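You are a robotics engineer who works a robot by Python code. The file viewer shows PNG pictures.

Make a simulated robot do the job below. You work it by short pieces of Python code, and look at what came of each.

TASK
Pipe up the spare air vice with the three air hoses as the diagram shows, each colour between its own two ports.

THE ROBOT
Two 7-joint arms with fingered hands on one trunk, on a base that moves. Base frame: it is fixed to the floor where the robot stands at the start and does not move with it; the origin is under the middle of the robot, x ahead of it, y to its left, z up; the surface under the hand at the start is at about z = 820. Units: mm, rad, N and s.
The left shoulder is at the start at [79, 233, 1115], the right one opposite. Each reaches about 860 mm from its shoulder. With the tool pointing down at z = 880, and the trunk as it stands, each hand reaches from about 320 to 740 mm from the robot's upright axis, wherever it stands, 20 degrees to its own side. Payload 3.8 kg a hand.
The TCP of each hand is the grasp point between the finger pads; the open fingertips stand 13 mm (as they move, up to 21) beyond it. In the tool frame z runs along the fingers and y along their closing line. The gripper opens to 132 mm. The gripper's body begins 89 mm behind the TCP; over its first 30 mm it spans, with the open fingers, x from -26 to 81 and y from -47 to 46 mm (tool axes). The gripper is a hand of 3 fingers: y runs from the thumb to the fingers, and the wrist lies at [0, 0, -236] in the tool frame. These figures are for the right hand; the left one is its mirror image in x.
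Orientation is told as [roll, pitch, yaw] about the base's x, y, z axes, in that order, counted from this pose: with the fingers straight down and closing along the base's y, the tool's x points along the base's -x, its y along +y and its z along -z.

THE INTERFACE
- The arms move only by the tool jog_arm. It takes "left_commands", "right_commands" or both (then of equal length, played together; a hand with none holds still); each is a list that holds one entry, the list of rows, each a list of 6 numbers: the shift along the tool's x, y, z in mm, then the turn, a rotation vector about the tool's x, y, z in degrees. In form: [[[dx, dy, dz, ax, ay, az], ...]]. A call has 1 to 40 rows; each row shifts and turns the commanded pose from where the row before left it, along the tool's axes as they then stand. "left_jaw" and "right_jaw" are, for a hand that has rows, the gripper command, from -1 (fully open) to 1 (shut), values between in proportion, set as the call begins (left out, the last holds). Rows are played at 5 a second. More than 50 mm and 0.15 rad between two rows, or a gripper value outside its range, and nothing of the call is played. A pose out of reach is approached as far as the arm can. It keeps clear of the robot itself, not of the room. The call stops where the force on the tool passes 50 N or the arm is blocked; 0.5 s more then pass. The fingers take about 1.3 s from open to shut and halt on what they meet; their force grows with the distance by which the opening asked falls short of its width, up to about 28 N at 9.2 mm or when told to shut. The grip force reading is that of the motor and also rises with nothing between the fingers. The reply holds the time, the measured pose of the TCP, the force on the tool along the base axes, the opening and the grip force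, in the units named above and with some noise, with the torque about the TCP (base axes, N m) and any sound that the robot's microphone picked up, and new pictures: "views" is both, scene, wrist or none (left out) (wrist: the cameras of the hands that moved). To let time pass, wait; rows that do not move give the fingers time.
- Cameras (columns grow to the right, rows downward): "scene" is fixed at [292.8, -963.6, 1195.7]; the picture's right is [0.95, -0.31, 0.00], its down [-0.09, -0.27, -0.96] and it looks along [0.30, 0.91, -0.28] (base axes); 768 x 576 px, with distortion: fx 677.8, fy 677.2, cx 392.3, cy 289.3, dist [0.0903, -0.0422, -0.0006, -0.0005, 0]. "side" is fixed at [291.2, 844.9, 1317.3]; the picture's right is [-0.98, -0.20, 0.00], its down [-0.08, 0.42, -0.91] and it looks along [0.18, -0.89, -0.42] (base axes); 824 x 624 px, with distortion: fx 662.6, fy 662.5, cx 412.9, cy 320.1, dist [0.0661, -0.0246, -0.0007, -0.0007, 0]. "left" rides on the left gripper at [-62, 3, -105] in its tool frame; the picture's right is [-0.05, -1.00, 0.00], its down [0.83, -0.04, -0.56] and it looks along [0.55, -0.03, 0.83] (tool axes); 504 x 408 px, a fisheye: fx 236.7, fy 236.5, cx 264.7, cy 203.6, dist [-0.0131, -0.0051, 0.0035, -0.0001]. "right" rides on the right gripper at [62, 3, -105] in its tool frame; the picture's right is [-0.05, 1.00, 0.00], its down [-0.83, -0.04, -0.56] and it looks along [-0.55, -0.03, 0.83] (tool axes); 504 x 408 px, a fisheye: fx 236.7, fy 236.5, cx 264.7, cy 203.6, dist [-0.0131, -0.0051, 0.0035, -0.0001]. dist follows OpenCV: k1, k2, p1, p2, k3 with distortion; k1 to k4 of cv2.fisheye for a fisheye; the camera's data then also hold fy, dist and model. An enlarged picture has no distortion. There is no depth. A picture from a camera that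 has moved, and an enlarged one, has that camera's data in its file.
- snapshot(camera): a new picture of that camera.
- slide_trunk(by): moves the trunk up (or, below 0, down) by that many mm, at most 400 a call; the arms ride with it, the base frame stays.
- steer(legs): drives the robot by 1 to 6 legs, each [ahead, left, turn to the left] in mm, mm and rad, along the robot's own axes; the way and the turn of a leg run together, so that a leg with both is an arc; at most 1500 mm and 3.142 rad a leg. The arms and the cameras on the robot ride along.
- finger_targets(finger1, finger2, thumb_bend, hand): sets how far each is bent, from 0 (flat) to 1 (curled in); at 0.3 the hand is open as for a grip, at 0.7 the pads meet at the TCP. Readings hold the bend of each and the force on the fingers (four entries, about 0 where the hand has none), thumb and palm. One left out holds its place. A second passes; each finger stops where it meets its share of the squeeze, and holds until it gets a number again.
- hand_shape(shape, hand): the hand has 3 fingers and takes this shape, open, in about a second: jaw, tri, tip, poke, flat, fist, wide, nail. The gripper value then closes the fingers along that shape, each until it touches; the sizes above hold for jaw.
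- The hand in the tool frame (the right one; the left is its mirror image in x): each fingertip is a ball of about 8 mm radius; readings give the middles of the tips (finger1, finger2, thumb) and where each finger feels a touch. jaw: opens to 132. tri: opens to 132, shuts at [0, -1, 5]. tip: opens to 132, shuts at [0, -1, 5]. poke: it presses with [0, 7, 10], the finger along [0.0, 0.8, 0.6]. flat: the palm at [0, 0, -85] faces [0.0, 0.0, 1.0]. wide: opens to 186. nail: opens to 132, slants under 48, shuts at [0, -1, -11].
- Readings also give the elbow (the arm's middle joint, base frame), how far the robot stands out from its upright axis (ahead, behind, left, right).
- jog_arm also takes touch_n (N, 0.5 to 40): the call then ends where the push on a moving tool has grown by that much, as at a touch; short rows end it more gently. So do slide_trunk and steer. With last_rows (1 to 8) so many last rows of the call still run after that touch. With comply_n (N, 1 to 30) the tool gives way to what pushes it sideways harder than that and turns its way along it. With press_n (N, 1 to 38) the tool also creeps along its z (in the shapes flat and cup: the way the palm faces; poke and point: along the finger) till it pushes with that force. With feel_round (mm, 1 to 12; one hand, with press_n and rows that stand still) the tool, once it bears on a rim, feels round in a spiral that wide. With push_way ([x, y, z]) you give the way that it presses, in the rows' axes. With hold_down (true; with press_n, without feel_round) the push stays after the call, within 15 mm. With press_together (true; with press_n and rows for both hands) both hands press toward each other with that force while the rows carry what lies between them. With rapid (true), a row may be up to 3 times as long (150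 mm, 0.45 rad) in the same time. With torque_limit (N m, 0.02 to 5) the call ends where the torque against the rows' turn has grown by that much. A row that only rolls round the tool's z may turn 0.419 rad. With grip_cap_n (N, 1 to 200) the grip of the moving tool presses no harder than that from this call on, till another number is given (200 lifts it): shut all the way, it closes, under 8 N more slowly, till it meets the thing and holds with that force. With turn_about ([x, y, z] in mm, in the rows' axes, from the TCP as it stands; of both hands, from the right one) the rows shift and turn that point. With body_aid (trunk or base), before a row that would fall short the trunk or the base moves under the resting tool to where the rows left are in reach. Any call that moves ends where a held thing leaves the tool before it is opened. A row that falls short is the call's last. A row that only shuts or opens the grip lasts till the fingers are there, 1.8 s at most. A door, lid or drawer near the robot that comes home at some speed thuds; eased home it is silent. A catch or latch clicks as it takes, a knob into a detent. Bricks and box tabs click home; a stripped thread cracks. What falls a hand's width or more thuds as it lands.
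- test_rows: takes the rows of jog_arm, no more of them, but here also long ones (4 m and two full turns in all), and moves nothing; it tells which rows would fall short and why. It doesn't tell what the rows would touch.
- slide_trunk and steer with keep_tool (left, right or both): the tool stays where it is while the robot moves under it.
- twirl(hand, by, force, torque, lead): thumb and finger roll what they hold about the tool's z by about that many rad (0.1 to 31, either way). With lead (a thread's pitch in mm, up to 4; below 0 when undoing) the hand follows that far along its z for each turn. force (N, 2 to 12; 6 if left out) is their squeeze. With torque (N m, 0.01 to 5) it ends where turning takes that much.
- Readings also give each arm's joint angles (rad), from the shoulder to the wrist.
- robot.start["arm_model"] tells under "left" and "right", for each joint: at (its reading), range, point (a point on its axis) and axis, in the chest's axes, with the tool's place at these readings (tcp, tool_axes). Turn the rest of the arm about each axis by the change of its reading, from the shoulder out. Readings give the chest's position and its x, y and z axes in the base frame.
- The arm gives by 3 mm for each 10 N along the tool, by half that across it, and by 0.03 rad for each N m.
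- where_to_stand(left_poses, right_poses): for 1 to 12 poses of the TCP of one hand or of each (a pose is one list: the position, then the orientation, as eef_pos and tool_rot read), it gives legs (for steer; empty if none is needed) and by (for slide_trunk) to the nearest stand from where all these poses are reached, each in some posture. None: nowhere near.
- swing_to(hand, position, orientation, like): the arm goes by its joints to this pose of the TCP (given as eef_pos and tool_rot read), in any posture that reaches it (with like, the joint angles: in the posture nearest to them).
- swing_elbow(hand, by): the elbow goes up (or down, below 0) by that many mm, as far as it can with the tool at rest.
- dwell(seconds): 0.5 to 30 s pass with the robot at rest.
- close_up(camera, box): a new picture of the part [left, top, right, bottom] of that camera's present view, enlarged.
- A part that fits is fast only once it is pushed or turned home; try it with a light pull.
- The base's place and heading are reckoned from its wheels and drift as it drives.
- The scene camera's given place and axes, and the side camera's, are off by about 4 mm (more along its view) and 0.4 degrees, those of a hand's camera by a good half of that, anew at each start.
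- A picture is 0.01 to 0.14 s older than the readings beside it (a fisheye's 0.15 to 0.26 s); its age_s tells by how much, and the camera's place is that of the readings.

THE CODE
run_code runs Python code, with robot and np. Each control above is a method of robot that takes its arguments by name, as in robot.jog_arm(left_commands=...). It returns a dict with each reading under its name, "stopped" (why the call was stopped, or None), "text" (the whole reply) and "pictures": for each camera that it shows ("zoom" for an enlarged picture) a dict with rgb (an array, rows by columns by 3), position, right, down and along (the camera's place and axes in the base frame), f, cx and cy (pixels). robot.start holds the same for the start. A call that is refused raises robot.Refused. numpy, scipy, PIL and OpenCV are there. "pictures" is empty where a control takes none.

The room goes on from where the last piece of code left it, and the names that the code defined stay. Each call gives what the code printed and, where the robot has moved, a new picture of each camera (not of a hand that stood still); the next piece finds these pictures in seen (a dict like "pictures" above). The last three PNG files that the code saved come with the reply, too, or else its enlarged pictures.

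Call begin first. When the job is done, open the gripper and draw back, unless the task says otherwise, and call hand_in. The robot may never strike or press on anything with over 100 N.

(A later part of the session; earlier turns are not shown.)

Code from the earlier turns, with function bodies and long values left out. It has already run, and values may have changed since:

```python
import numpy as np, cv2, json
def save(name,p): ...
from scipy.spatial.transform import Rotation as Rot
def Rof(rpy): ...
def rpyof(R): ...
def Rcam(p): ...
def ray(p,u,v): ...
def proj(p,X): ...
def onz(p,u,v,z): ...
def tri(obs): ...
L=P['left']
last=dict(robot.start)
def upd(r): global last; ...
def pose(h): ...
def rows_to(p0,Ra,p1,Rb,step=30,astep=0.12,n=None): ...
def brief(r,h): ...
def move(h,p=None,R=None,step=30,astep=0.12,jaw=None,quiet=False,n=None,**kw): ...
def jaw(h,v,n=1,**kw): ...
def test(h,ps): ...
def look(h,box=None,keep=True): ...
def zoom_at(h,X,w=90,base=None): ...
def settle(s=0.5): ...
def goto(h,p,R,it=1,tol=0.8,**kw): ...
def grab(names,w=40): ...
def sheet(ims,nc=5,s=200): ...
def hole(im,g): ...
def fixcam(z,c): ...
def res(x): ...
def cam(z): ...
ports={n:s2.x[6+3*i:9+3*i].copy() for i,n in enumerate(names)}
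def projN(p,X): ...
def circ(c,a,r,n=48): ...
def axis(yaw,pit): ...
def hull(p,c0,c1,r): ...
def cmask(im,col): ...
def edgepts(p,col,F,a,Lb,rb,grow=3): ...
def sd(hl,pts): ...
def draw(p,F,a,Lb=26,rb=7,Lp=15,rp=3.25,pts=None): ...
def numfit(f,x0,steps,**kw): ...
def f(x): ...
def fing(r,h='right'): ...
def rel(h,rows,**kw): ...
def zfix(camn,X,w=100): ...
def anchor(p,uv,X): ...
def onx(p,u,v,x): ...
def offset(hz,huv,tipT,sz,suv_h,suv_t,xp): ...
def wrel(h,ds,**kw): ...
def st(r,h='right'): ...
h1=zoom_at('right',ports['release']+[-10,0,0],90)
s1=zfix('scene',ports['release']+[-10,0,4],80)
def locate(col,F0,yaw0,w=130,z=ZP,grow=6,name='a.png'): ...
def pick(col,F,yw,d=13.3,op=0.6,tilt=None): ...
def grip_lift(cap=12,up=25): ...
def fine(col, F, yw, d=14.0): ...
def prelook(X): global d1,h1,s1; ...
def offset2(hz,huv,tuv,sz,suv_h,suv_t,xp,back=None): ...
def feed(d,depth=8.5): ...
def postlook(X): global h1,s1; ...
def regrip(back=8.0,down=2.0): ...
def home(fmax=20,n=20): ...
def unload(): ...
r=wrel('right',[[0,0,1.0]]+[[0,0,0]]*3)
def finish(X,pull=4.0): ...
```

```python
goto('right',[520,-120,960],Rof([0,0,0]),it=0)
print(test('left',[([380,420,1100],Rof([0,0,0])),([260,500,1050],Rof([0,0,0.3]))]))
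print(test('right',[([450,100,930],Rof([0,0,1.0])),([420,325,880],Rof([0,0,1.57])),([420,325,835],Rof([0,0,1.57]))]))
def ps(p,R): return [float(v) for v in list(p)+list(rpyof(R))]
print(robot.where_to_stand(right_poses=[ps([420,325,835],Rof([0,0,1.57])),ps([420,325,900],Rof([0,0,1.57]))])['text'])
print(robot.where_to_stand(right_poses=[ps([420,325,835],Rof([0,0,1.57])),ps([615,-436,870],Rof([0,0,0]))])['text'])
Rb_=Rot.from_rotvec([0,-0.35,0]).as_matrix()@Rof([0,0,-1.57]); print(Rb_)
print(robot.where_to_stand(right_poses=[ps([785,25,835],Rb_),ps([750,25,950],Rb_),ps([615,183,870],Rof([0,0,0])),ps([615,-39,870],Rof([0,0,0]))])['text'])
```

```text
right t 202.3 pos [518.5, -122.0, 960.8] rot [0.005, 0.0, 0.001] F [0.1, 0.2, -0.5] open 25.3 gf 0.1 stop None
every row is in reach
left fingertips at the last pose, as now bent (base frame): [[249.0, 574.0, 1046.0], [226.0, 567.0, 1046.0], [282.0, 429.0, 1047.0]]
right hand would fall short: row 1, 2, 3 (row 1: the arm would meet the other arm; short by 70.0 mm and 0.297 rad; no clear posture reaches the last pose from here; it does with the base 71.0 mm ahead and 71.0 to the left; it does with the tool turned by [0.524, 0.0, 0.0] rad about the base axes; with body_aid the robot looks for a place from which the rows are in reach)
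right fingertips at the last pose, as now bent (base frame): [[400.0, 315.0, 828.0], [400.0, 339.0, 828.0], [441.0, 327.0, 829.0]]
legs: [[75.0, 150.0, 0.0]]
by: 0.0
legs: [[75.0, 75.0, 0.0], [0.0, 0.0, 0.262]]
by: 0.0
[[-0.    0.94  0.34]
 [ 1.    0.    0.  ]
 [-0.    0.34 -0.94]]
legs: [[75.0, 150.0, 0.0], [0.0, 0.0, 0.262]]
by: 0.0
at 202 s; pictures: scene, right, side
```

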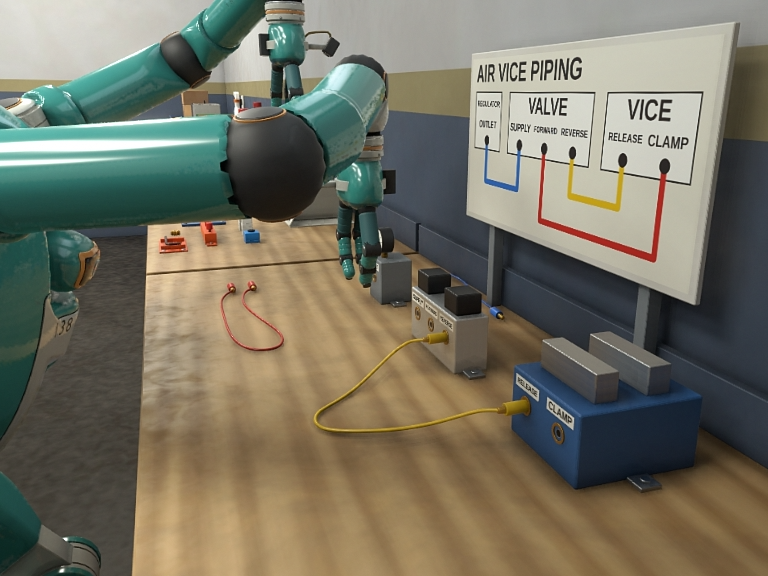

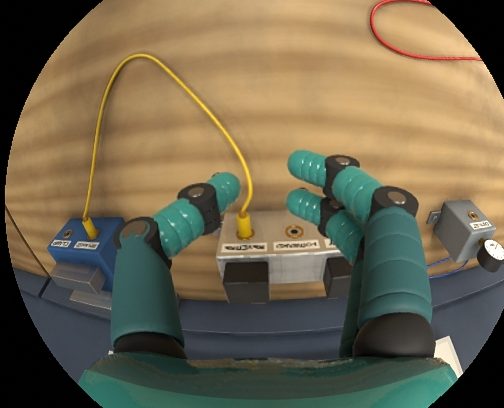

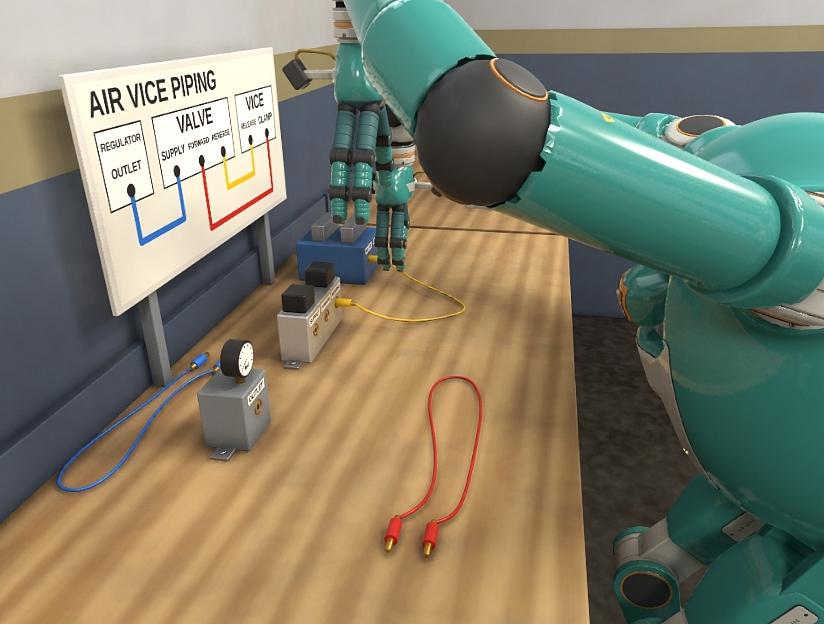

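```python
print(test('left',[([380,400,1100],Rof([0,0,0.2])),([170,480,1000],Rof([0,0,0.8]))]))
goto('left',[380,400,1100],Rof([0,0,0.2]),it=0,jaw=0.7)
goto('left',[170,480,1000],Rof([0,0,0.8]),it=0)
print(last['stands out'],last['left_elbow'])
for dy in (150,220,280):
    print(dy,test('right',[([450,100-dy,930],Rof([0,0,1.0])),([420,325-dy,880],Rof([0,0,1.57])),([420,325-dy,835],Rof([0,0,1.57]))]).split('\n')[0])
    print(dy,test('right',[([480,-200-dy,900],Rof([0,0,0])),([616,-436-dy,870],Rof([0,0,0]))]).split('\n')[0])
    for t in (0.3,0.4,0.5):
        Rb_=Rot.from_rotvec([0,-t,0]).as_matrix()@Rof([0,0,-1.57])
        print(dy,t,test('right',[([650,25-dy,1000],Rb_),([790,25-dy,835],Rb_)]).split('\n')[0][:200])
```

```text
left hand would fall short: row 2 (row 2: joint 2, 6 at its end (1 is at the shoulder); short by 41.0 mm and 0.105 rad; another posture of the arm reaches the last pose; with body_aid the robot looks for a place from which the rows are in reach)
left fingertips at the last pose, as now bent (base frame): [[125.0, 540.0, 996.0], [108.0, 523.0, 996.0], [224.0, 428.0, 997.0]]
left t 205.0 pos [378.4, 401.0, 1100.2] rot [-0.003, 0.0, 0.205] F [0.0, -0.3, 0.7] open 19.3 gf 0.0 stop None
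left t 207.8 pos [206.1, 467.4, 1018.6] rot [0.003, -0.003, 0.698] F [0.0, 0.3, 0.5] open 19.8 gf 0.1 stop None
[569.0, 280.0, 596.0, 443.0] [-55.4, 527.7, 1119.6]
150 every row is in reach
150 right hand would fall short: row 2 (row 2: the arm is stretched; short by 19.0 mm and 0.0 rad; no clear posture reaches the last pose from here; it does with the base 100.0 mm ahead and 0.0 to the left; it does with the tool turned by [-0.192, -0.192, 0.0] rad about the base axes; with body_aid the robot looks for a place from which the rows are in reach)
150 0.3 right hand would fall short: row 2 (row 2: the arm is stretched; short by 40.0 mm and 0.0 rad; no clear posture reaches the last pose from here; it does with the base 100.0 mm ahead and 0.0 to the lef
150 0.4 right hand would fall short: row 2 (row 2: the arm is stretched; short by 8.0 mm and 0.0 rad; the last pose is in reach with the trunk moved by -50.0 mm; with body_aid the robot looks for a place from
150 0.5 every row is in reach
220 every row is in reach
220 right hand would fall short: row 2 (row 2: the arm is stretched; short by 61.0 mm and 0.0 rad; no clear posture reaches the last pose from here; it does with the base 71.0 mm ahead and -71.0 to the left; it does with the tool turned by [-0.367, -0.367, 0.0] rad about the base axes; with body_aid the robot looks for a place from which the rows are in reach)
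220 0.3 right hand would fall short: row 2 (row 2: the arm is stretched; short by 26.0 mm and 0.0 rad; the last pose is in reach with the trunk moved by -100.0 mm; with body_aid the robot looks for a place fr
220 0.4 every row is in reach
220 0.5 every row is in reach
280 every row is in reach
280 right hand would fall short: row 2 (row 2: the arm is stretched; short by 101.0 mm and 0.0 rad; no clear posture reaches the last pose from here; it does with the base 141.0 mm ahead and -141.0 to the left; with body_aid the robot looks for a place from which the rows are in reach)
280 0.3 right hand would fall short: row 2 (row 2: the arm is stretched; short by 24.0 mm and 0.0 rad; the last pose is in reach with the trunk moved by -100.0 mm; with body_aid the robot looks for a place fr
280 0.4 every row is in reach
280 0.5 every row is in reach
at 208 s; pictures: scene, left, side
```

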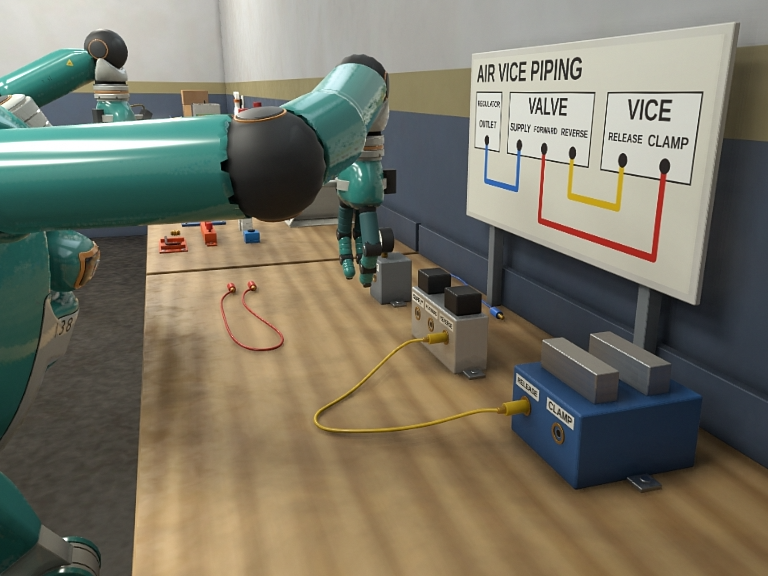

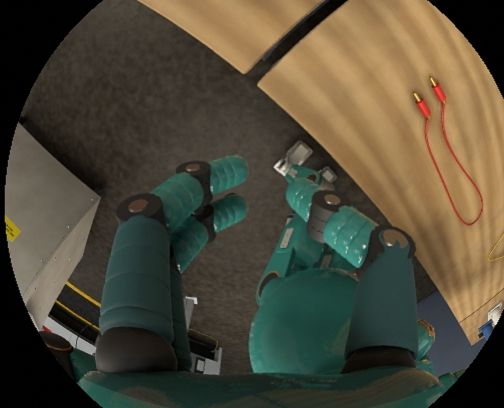

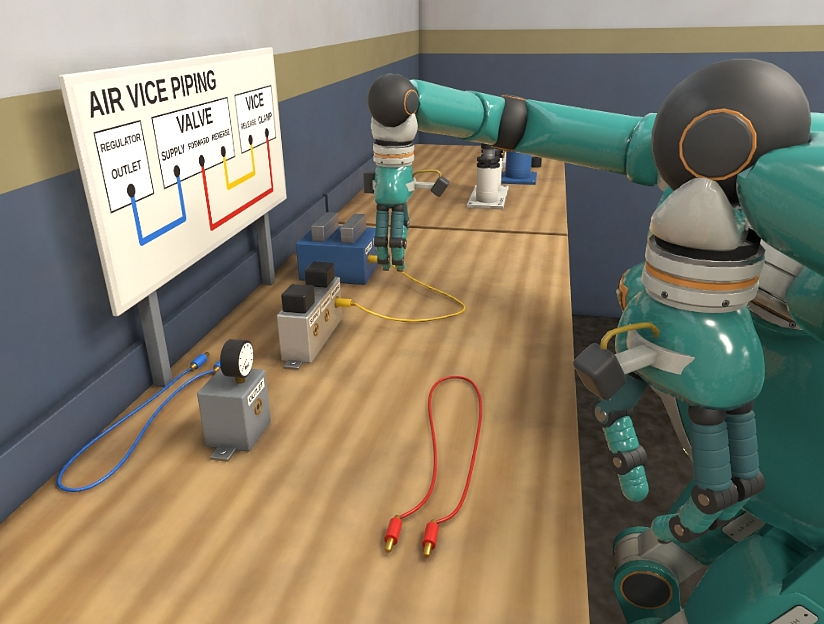

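```python
Ln=seen['left']
print(tri([(L,172,272),(Ln,101,196)]), tri([(L,75,257),(Ln,20,122)]), tri([(L,75,257),(Ln,101,196)]))
print('floor pts', onz(L,190,318,0), onz(Ln,82,256,0), onz(Ln,40,325,0))
print('robot parts on floor', onz(Ln,276,165,50), onz(Ln,190,298,100), onz(Ln,220,350,100), onz(L,236,295,100))
z=robot.close_up(camera='left',box=[0,100,300,400]); save('a.png',z['pictures']['zoom'])
save('b.png',cv2.resize(Ln['rgb'],None,fx=2,fy=2,interpolation=cv2.INTER_CUBIC))
```

```text
(array([-862.63,  809.16,  132.4 ]), [4.7, 4.7]) (array([-158.63,  969.36,  726.86]), [25.8, 25.8]) (array([ 203.96,  532.84, 1028.37]), [40.0, 40.0])
floor pts [-1874.66   878.32     0.  ] [-1880.68   843.3      0.  ] [-7391.67  1769.17     0.  ]
robot parts on floor [-65.67 141.57  50.  ] [-1328.22  -134.91   100.  ] [-2129.47  -983.03   100.  ] [-1155.68   315.26   100.  ]
at 208 s; pictures: a.png, b.png
```

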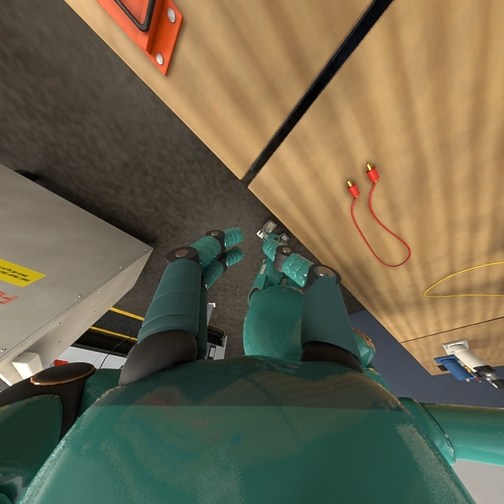

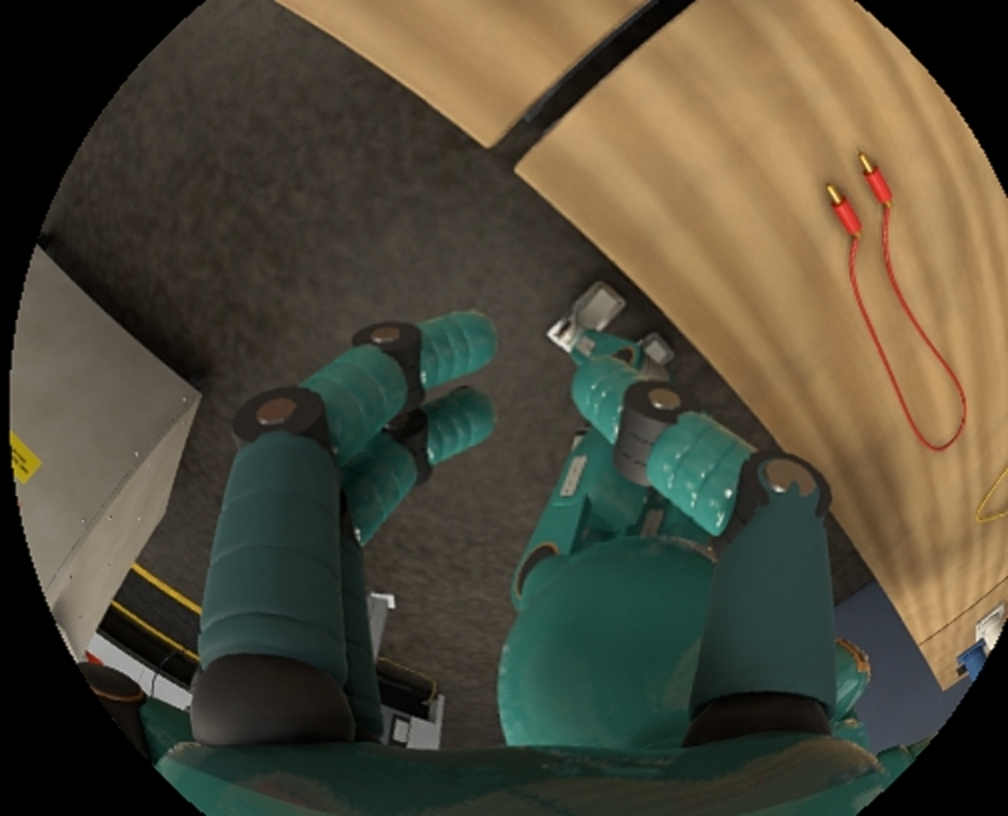

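```python
r=upd(robot.steer(legs=[[0,170,0]])); brief(r,'right'); print(r['robot x, y, heading'])
goto('right',[470,150,930],Rof([0,0,0.9]),it=0,jaw=0.4)
goto('right',[415,322,885],Rof([0,0,1.57]),it=0)
F,yw=locate('r',[422,338],1.57,w=150,grow=10)
```

```text
right t 210.0 pos [521.1, 47.4, 962.2] rot [0.003, 0.003, 0.002] F [0.3, 0.6, 0.5] open 25.3 gf 0.1 stop None
[-2.7, 170.6, -0.006]
right t 212.7 pos [468.7, 151.0, 927.8] rot [0.001, 0.0, 0.902] F [-1.0, 0.3, -0.1] open 40.1 gf 0.0 stop None
right t 215.1 pos [416.3, 324.4, 886.3] rot [-0.004, -0.001, 1.567] F [-0.2, -0.2, 0.1] open 40.1 gf 0.1 stop None
plug [424.26 343.68 822.1 ] yaw 1.594 res 0.3672883121328201
at 215 s; pictures: scene, right, left, side, a.png
```

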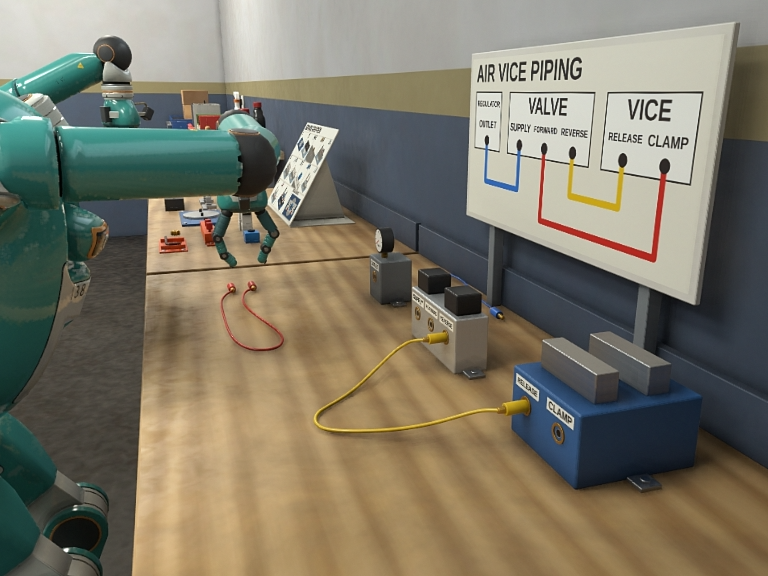

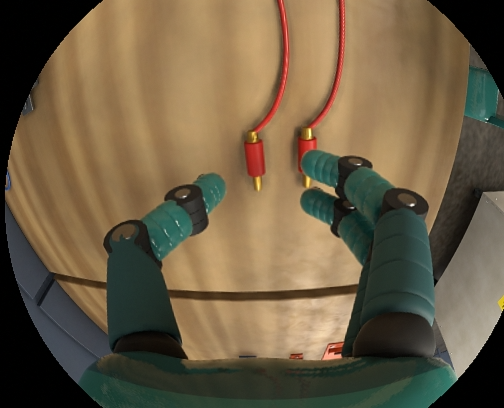

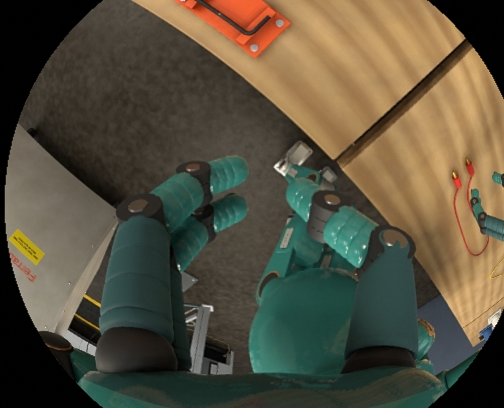

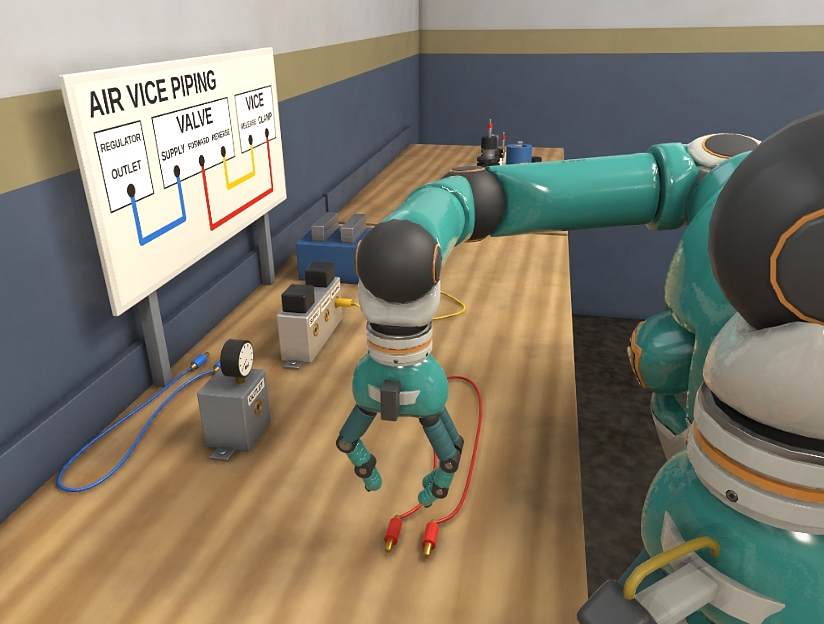

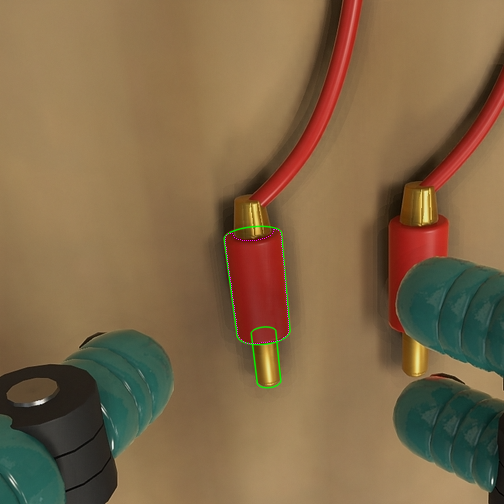

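```python
F,yw=pick('r',F,yw,d=14.5,op=0.63)
F,yw=fine('r',F,yw,d=14.5)
c=grip_lift()
```

```text
right t 216.6 pos [422.9, 328.8, 845.5] rot [0.005, -0.002, 1.594] F [0.2, 0.2, -0.5] open 23.4 gf 0.1 stop None
plug [421.75 345.18 822.1 ] yaw 1.594 res 0.6131639782498017
[420.8, 329.9, 834.7] [-0.004, 0.003, 1.592] F [-0.2, -0.8, 0.3] ff [0.0, 0.6, 0.0, 0.1, 0.0, 0.0] op 24.0 touch [None, [-13.1, 21.2, 13.0], None] [] stopped in row 9 (right hand): the force on the tool changed by as much as was asked; the commanded pose now lies on the row's line, as far along as the tool got
[422.4, 328.7, 834.8] [-0.004, 0.003, 1.592] F [-0.1, 0.5, 0.15] ff [0.0, 0.1, 0.0, 0.1, 0.0, 0.1] op 24.0 touch None [] 
plug [422.9  344.78 822.1 ] yaw 1.583 res 0.6851284583817934
front in tool [-16.11  -0.79  12.65] err [-1.61  0.14  0.  ] ang 0.009
[421.3, 330.1, 834.0] [-0.002, 0.003, 1.584] F [0.64, 0.12, 0.2] ff [0.0, 0.1, 0.1, 0.0, 0.0, 0.0] op 24.3 touch None [] 
plug [422.21 343.99 821.3 ] yaw 1.586 res 0.7604711961616955
front in tool [-13.91  -1.07  12.66] err [ 0.59 -0.3   0.  ] ang -0.002
[421.3, 330.1, 834.0] [-0.002, 0.003, 1.584] F [0.09, 0.11, 0.48] ff [5.4, 4.6, 0.0, 0.1, 10.0, 0.0] op 9.2 touch [[10.9, 6.4, 7.1], [-11.6, 6.4, 7.6], [-0.1, -7.1, 6.4]] [] 
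[421.4, 329.0, 860.8] [-0.002, 0.003, 1.584] F [-0.39, 0.06, -0.1] ff [5.3, 4.7, 0.0, 0.1, 10.0, 0.1] op 9.2 touch [[10.4, 6.5, 6.3], [-11.9, 7.2, 7.4], [-0.1, -7.3, 6.0]] [] 
[[11.7, 12.4, 4.9], [-12.1, 12.6, 4.3], [0.2, -13.2, 3.6]]
at 226 s; pictures: scene, right, side, a.png, b.png
```

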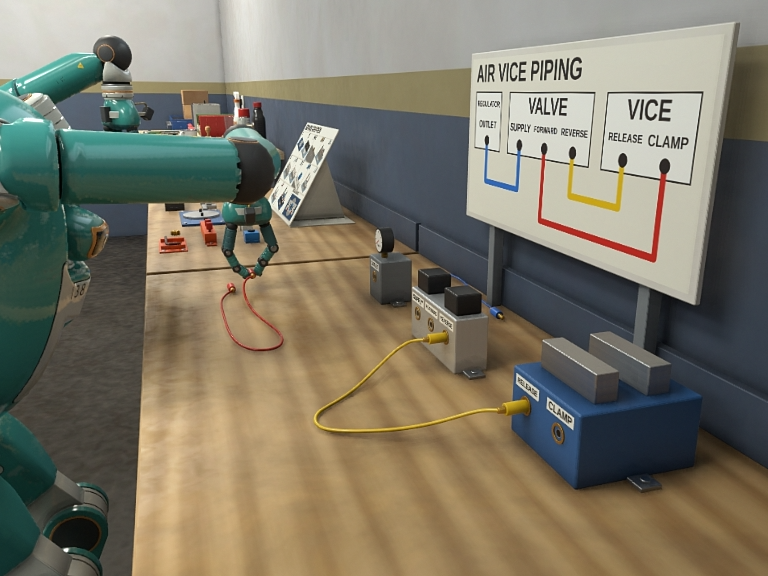

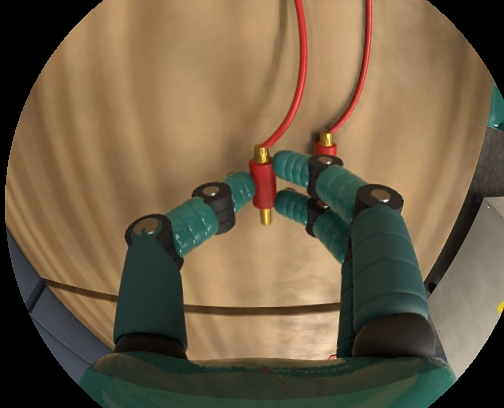

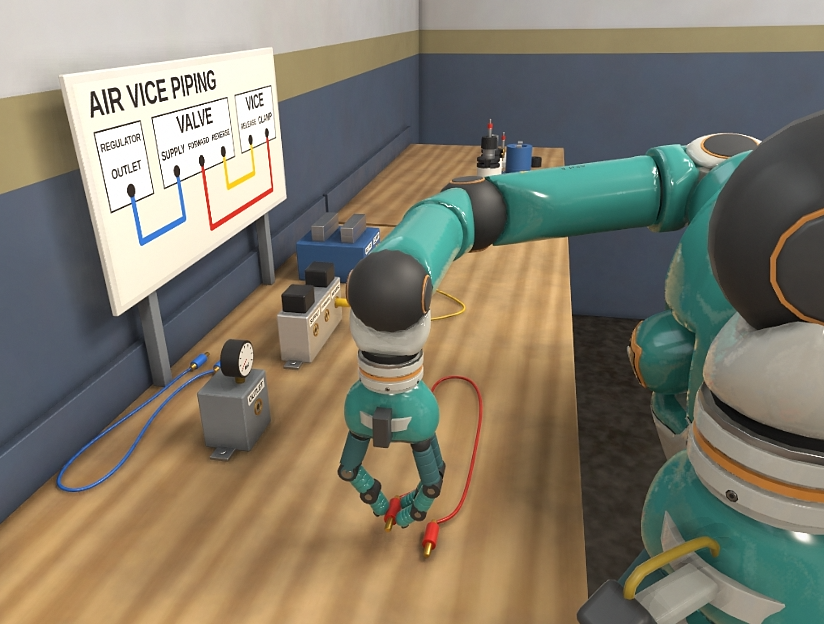

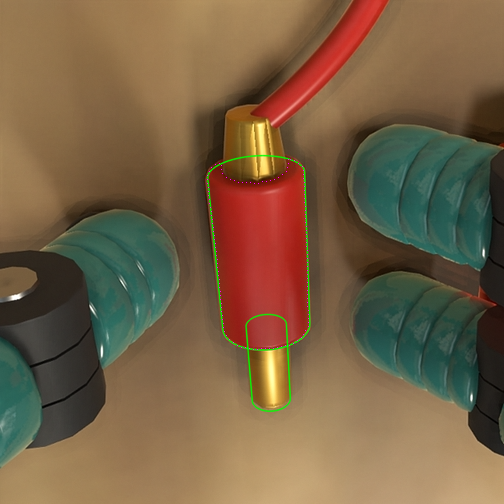

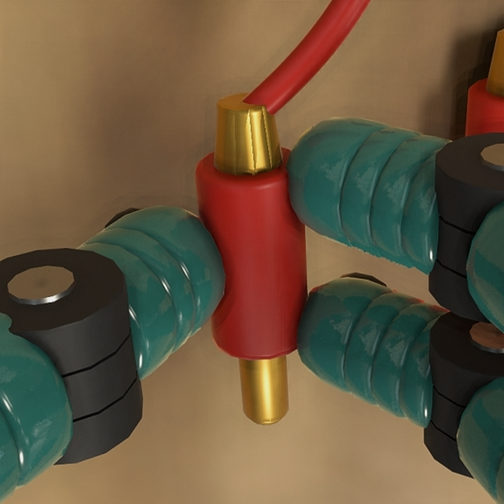

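```python
goto('right',[520,270,915],Rof([0,0,0.9]),it=0,step=15,astep=0.09)
goto('right',[550,120,925],Rof([0,0,0.2]),it=0,step=15,astep=0.09)
r=goto('right',[540,-40,925],Rof([0,0,-0.3]),it=0,step=15,astep=0.09); st(r)
```

```text
right t 229.1 pos [520.2, 270.3, 913.3] rot [0.004, 0.002, 0.9] F [0.4, 0.1, -0.2] open 9.2 gf 11.9 stop None
right t 232.3 pos [550.5, 121.7, 924.5] rot [0.0, -0.004, 0.202] F [0.0, -0.4, -0.4] open 9.2 gf 11.8 stop None
right t 235.3 pos [540.0, -41.8, 925.9] rot [-0.004, -0.003, -0.297] F [0.5, -1.0, 0.0] open 8.4 gf 11.7 stop None
[540.0, -41.8, 925.9] [-0.004, -0.003, -0.297] F [-0.2, 0.13, 0.1] ff [5.4, 4.9, 0.1, 0.0, 11.0, 0.0] op 8.4 touch [[10.9, 6.3, 6.6], [-12.1, 7.2, 7.1], [-0.5, -7.4, 5.7]] []
at 235 s; pictures: scene, right, side
```

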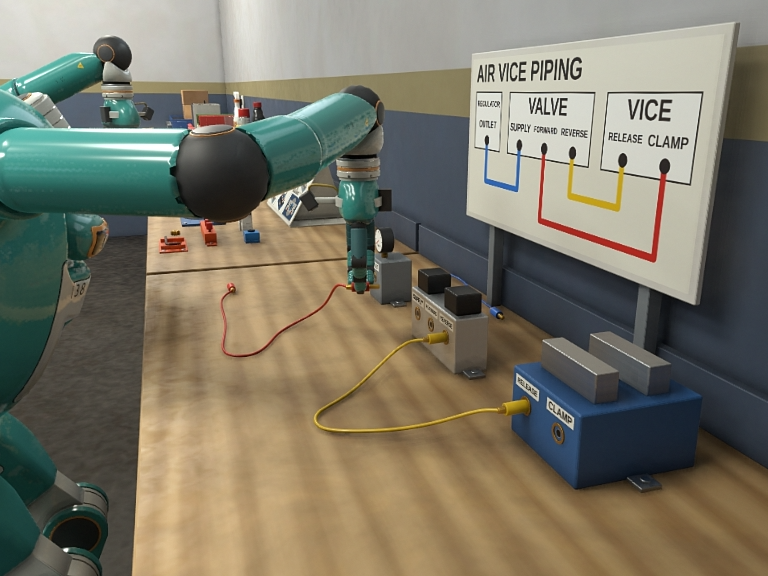

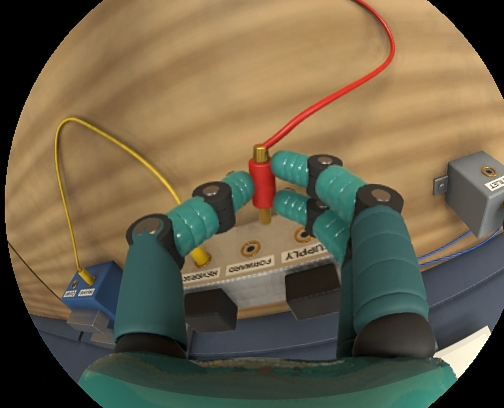

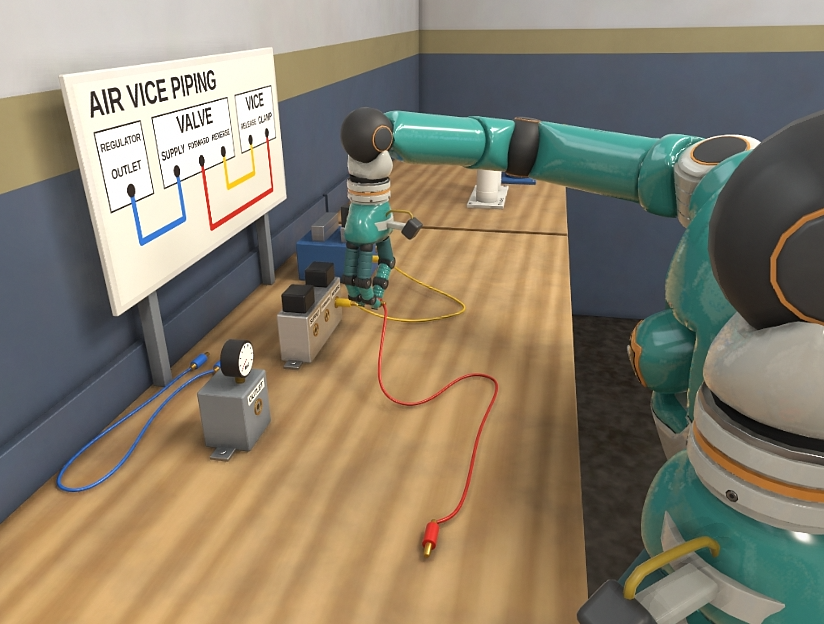

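```python
goto('right',[480,-150,915],Rof([0,0,-0.3]),it=0,step=15,astep=0.09)
r=upd(robot.steer(legs=[[0,-170,0]])); st(r); print(r['robot x, y, heading'])
goto('right',[490,-440,905],Rof([0,0,-0.2]),it=0,step=10,astep=0.09)
r=goto('right',[585,-436,873],Rof([0,0,0]),it=0,step=10,astep=0.09); st(r)
prelook(ports['clamp'])
```

```text
right t 238.1 pos [480.7, -148.8, 915.8] rot [-0.002, 0.002, -0.298] F [0.9, 0.3, -0.3] open 8.3 gf 12.0 stop None
[476.9, -318.0, 915.8] [0.002, 0.004, -0.304] F [1.0, 0.0, -1.0] ff [5.0, 4.8, 0.0, 0.1, 9.6, 0.1] op 8.1 touch [[11.4, 7.4, 7.0], [-11.8, 7.7, 7.6], [0.2, -6.3, 5.7]] [] 
[1.0, 4.8, -0.009]
right t 243.6 pos [490.8, -439.7, 905.8] rot [0.002, 0.001, -0.204] F [-0.7, 0.2, -0.2] open 8.1 gf 12.2 stop None
right t 247.2 pos [586.2, -436.0, 872.2] rot [-0.001, -0.007, 0.003] F [0.3, 1.0, -0.2] open 8.2 gf 12.1 stop None
[586.2, -436.0, 872.2] [-0.001, -0.007, 0.003] F [0.09, 0.42, -0.07] ff [5.7, 4.6, 0.0, 0.0, 10.3, 0.1] op 8.2 touch [[10.2, 6.4, 7.8], [-12.5, 7.0, 6.9], [-0.1, -6.9, 6.1]] []
at 247 s; pictures: scene, right, left, side, a.png, b.png, c.png
```

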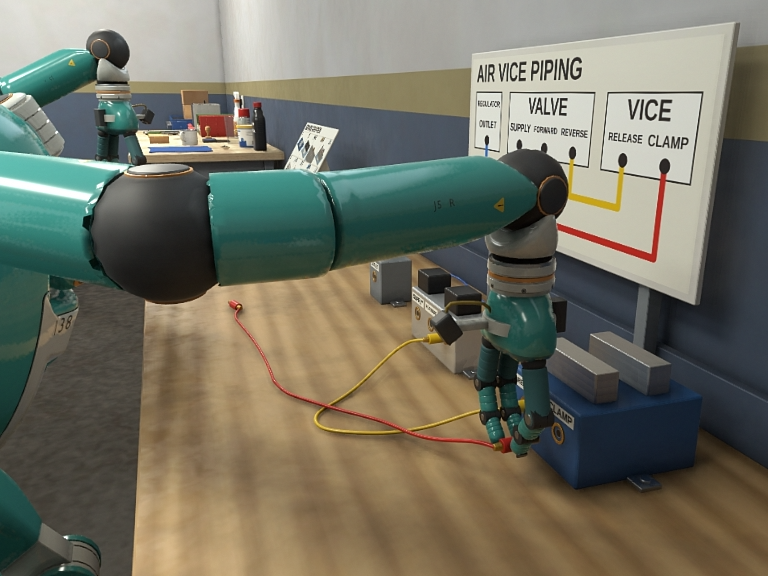

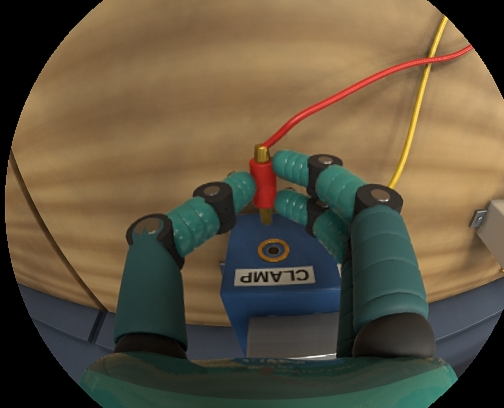

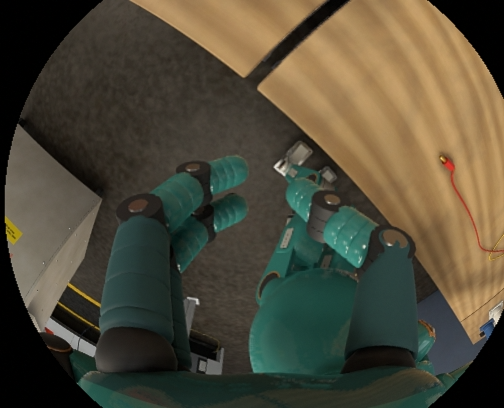

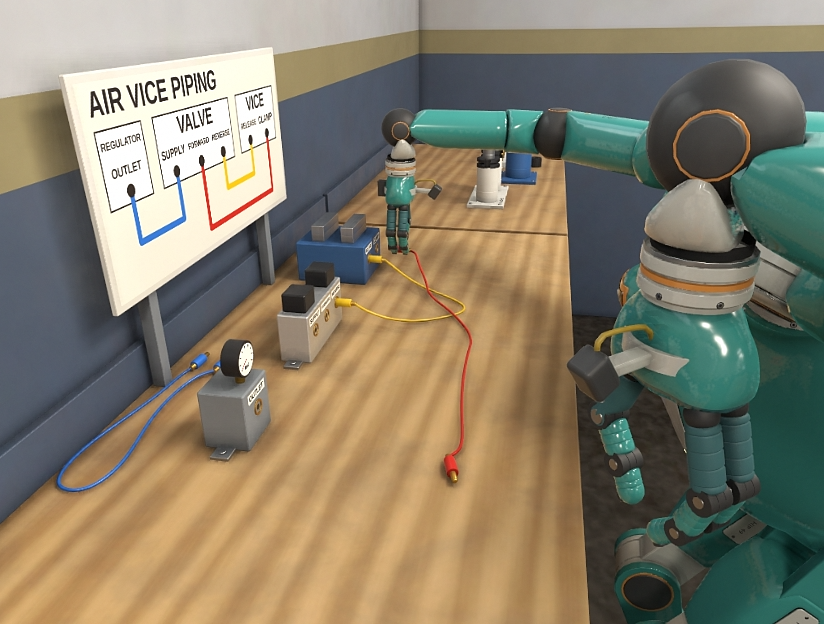

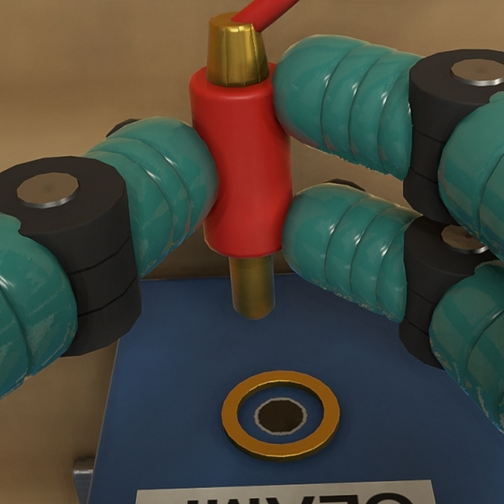

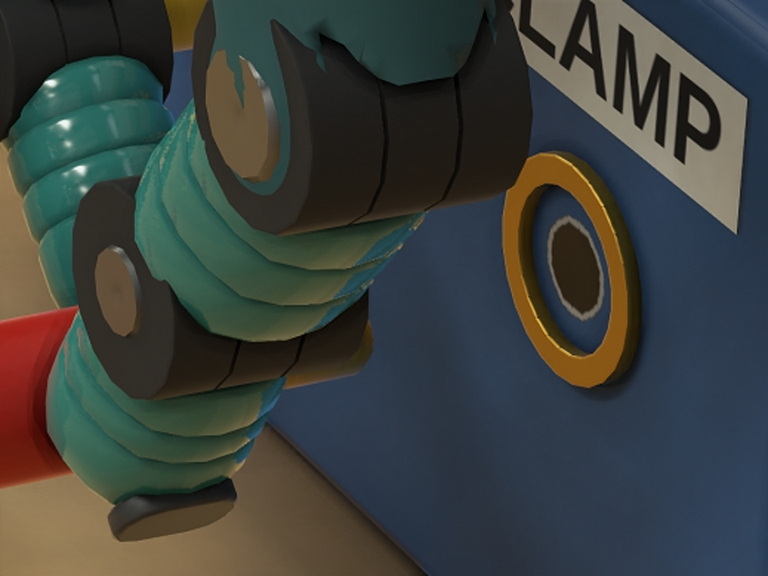

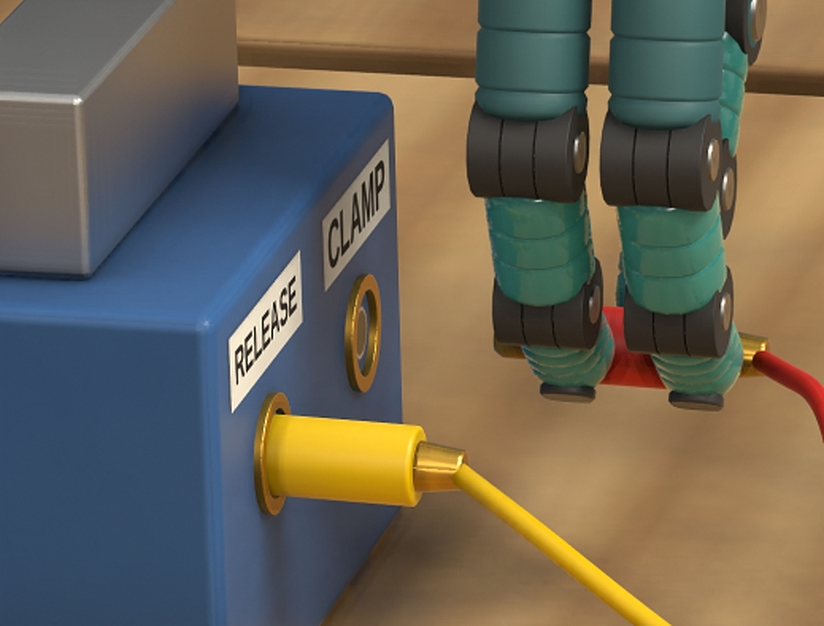

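```python
xp=onz(cam(h1),281,415,861.9)[0]; print(xp)
d=offset2(h1,(281,415),(254,307),s1,(576.5,267),(361,337),xp)
r=wrel('right',[[(d[0]-7)/3,d[1]/3,d[2]/3]]*3+[[0,0,0]]*3); st(r)
prelook(ports['clamp']); s1=zfix('scene',ports['clamp']+[-22,0,6],90); save('b.png',s1)
```

```text
637.819246308647
hole [ 637.82 -432.51  861.9 ] hole-tip [24.12  3.75  1.  ] [0.0, 0.0] tip in tool [-27.42  -0.32  11.49]
[602.6, -431.6, 873.6] [-0.001, -0.007, 0.003] F [-0.14, 0.12, 0.05] ff [5.7, 4.5, 0.0, 0.0, 10.4, 0.1] op 8.5 touch [[10.5, 6.1, 7.3], [-12.3, 6.8, 7.1], [-0.1, -7.1, 5.4]] []
at 248 s; pictures: scene, right, side, a.png, c.png, b.png
```

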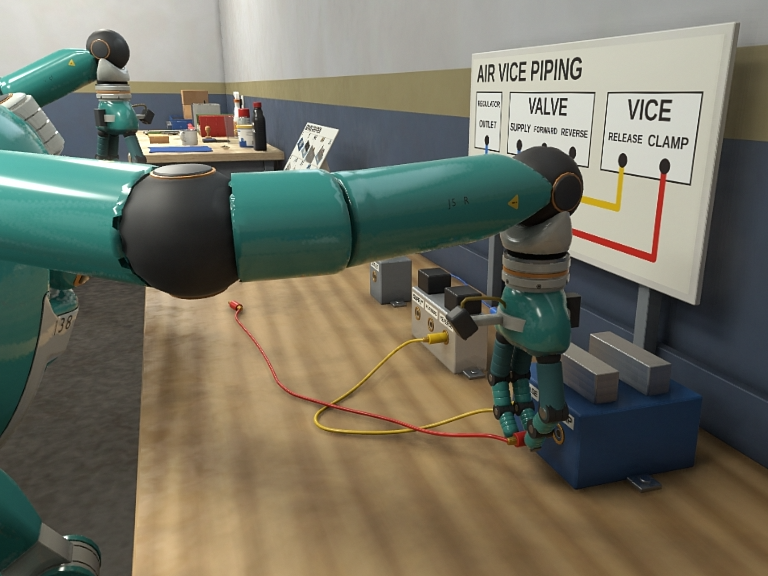

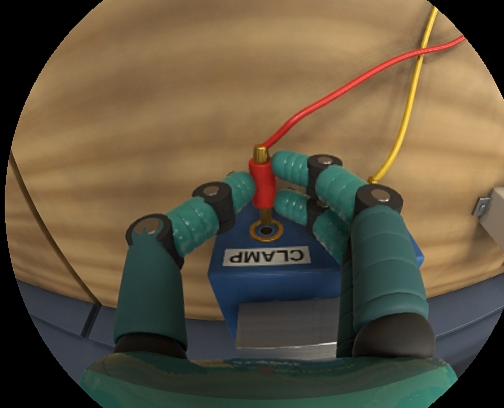

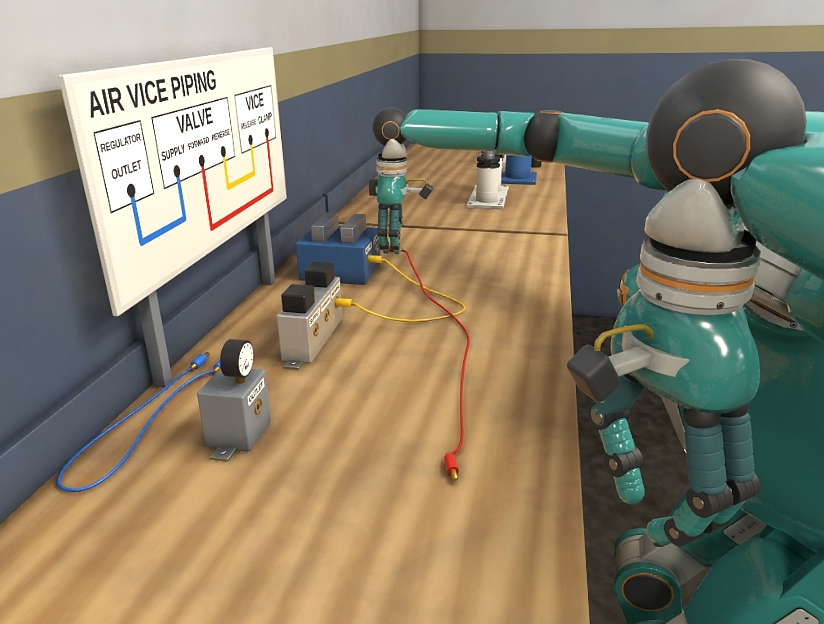

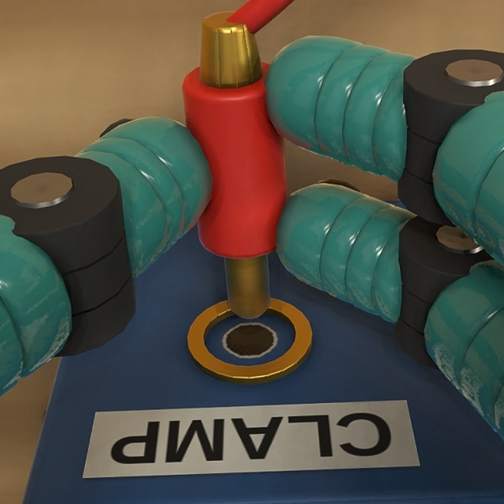

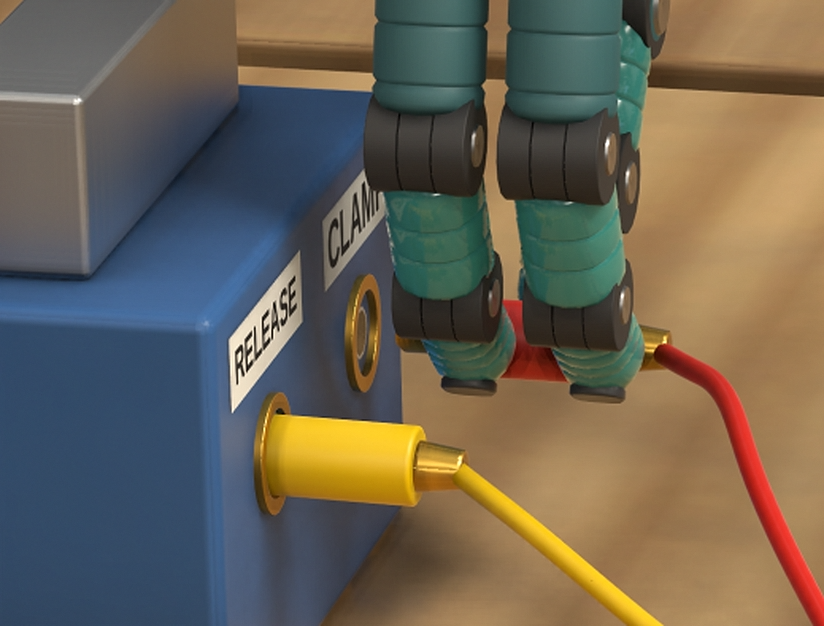

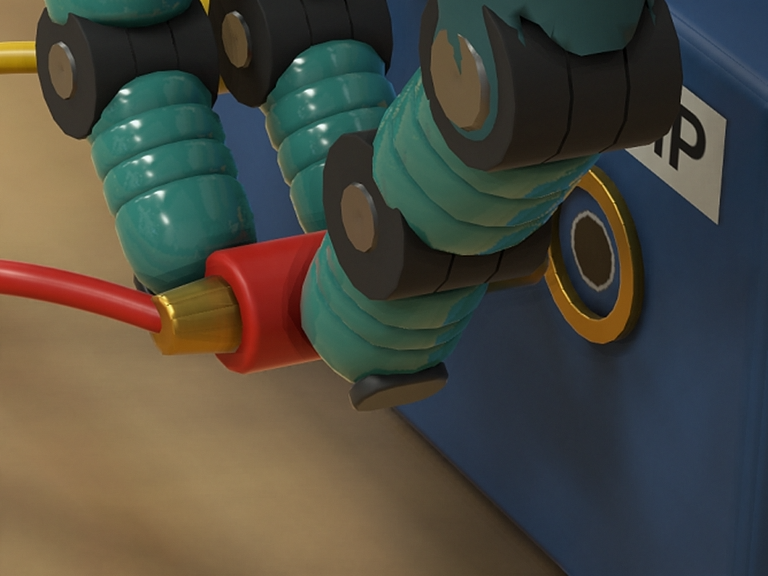

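```python
d=offset2(h1,(250,340.5),(248.5,305),s1,(593,250),(541,252),637.5,((229,23),(160,324)))
r=feed(d); postlook(ports['clamp']+[-8,0,0])
```

```text
hole [ 637.5  -432.23  862.14] hole-tip [ 7.42 -0.05 -0.57] [0.6, 0.6] tip in tool [-27.41  -0.65  11.09]
len 48.792854452808335 axis% [99.99  0.53  0.86] [0.1, 0.1]
[612.1, -432.4, 872.5] [-0.001, -0.007, 0.003] F [-0.83, -0.37, 0.0] ff [5.5, 4.4, 0.1, 0.0, 10.7, 0.1] op 8.5 touch [[10.4, 6.6, 6.5], [-12.0, 6.6, 6.6], [-0.1, -6.9, 6.5]] [] 
[613.3, -431.6, 872.8] [-0.002, -0.005, 0.003] F [-1.9, -0.76, -0.03] ff [5.4, 4.1, 0.0, 0.0, 10.9, 0.1] op 8.6 touch [[11.9, 5.9, 7.2], [-11.0, 6.5, 6.8], [-1.1, -6.9, 5.0]] [] 
[612.9, -431.4, 872.5] [-0.003, -0.005, 0.001] F [-3.62, -1.11, -0.12] ff [5.6, 4.2, 0.0, 0.0, 10.9, 0.0] op 8.6 touch [[11.6, 5.3, 6.9], [-11.6, 6.4, 7.0], [0.5, -7.2, 6.0]] [] 
[615.3, -430.8, 873.1] [-0.002, 0.0, 0.004] F [-4.67, -0.14, 0.4] ff [5.4, 4.7, 0.0, 0.0, 10.9, 0.0] op 8.6 touch [[11.6, 5.3, 6.7], [-11.8, 5.4, 8.5], [0.0, -6.6, 5.6]] [] 
[615.6, -430.7, 873.0] [-0.003, 0.0, 0.004] F [-5.52, -0.57, 0.49] ff [5.4, 4.7, 0.0, 0.0, 10.9, 0.1] op 8.6 touch [[12.5, 5.3, 6.6], [-12.0, 6.0, 6.4], [0.4, -6.8, 6.6]] [] 
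[616.9, -431.2, 873.9] [-0.002, -0.002, 0.004] F [-4.11, -0.46, 0.87] ff [5.3, 5.5, 0.0, 0.0, 10.9, 0.1] op 8.6 touch [[11.3, 6.3, 7.7], [-11.7, 6.1, 6.5], [-0.3, -7.0, 6.4]] [] 
[617.3, -431.2, 873.8] [-0.003, -0.002, 0.005] F [-5.36, -0.44, 0.85] ff [5.0, 6.5, 0.0, 0.1, 10.5, 0.0] op 8.8 touch [[12.1, 6.3, 6.6], [-11.2, 5.8, 6.7], [-0.8, -6.7, 6.0]] [] 
[617.9, -431.0, 872.6] [-0.004, -0.002, 0.009] F [-8.28, 0.29, 1.02] ff [4.8, 9.5, 0.1, 0.0, 10.3, 0.0] op 8.8 touch [[11.1, 5.9, 7.6], [-12.3, 7.1, 7.4], [-0.4, -6.7, 6.0]] []
at 258 s; pictures: scene, right, side, a.png, b.png
```

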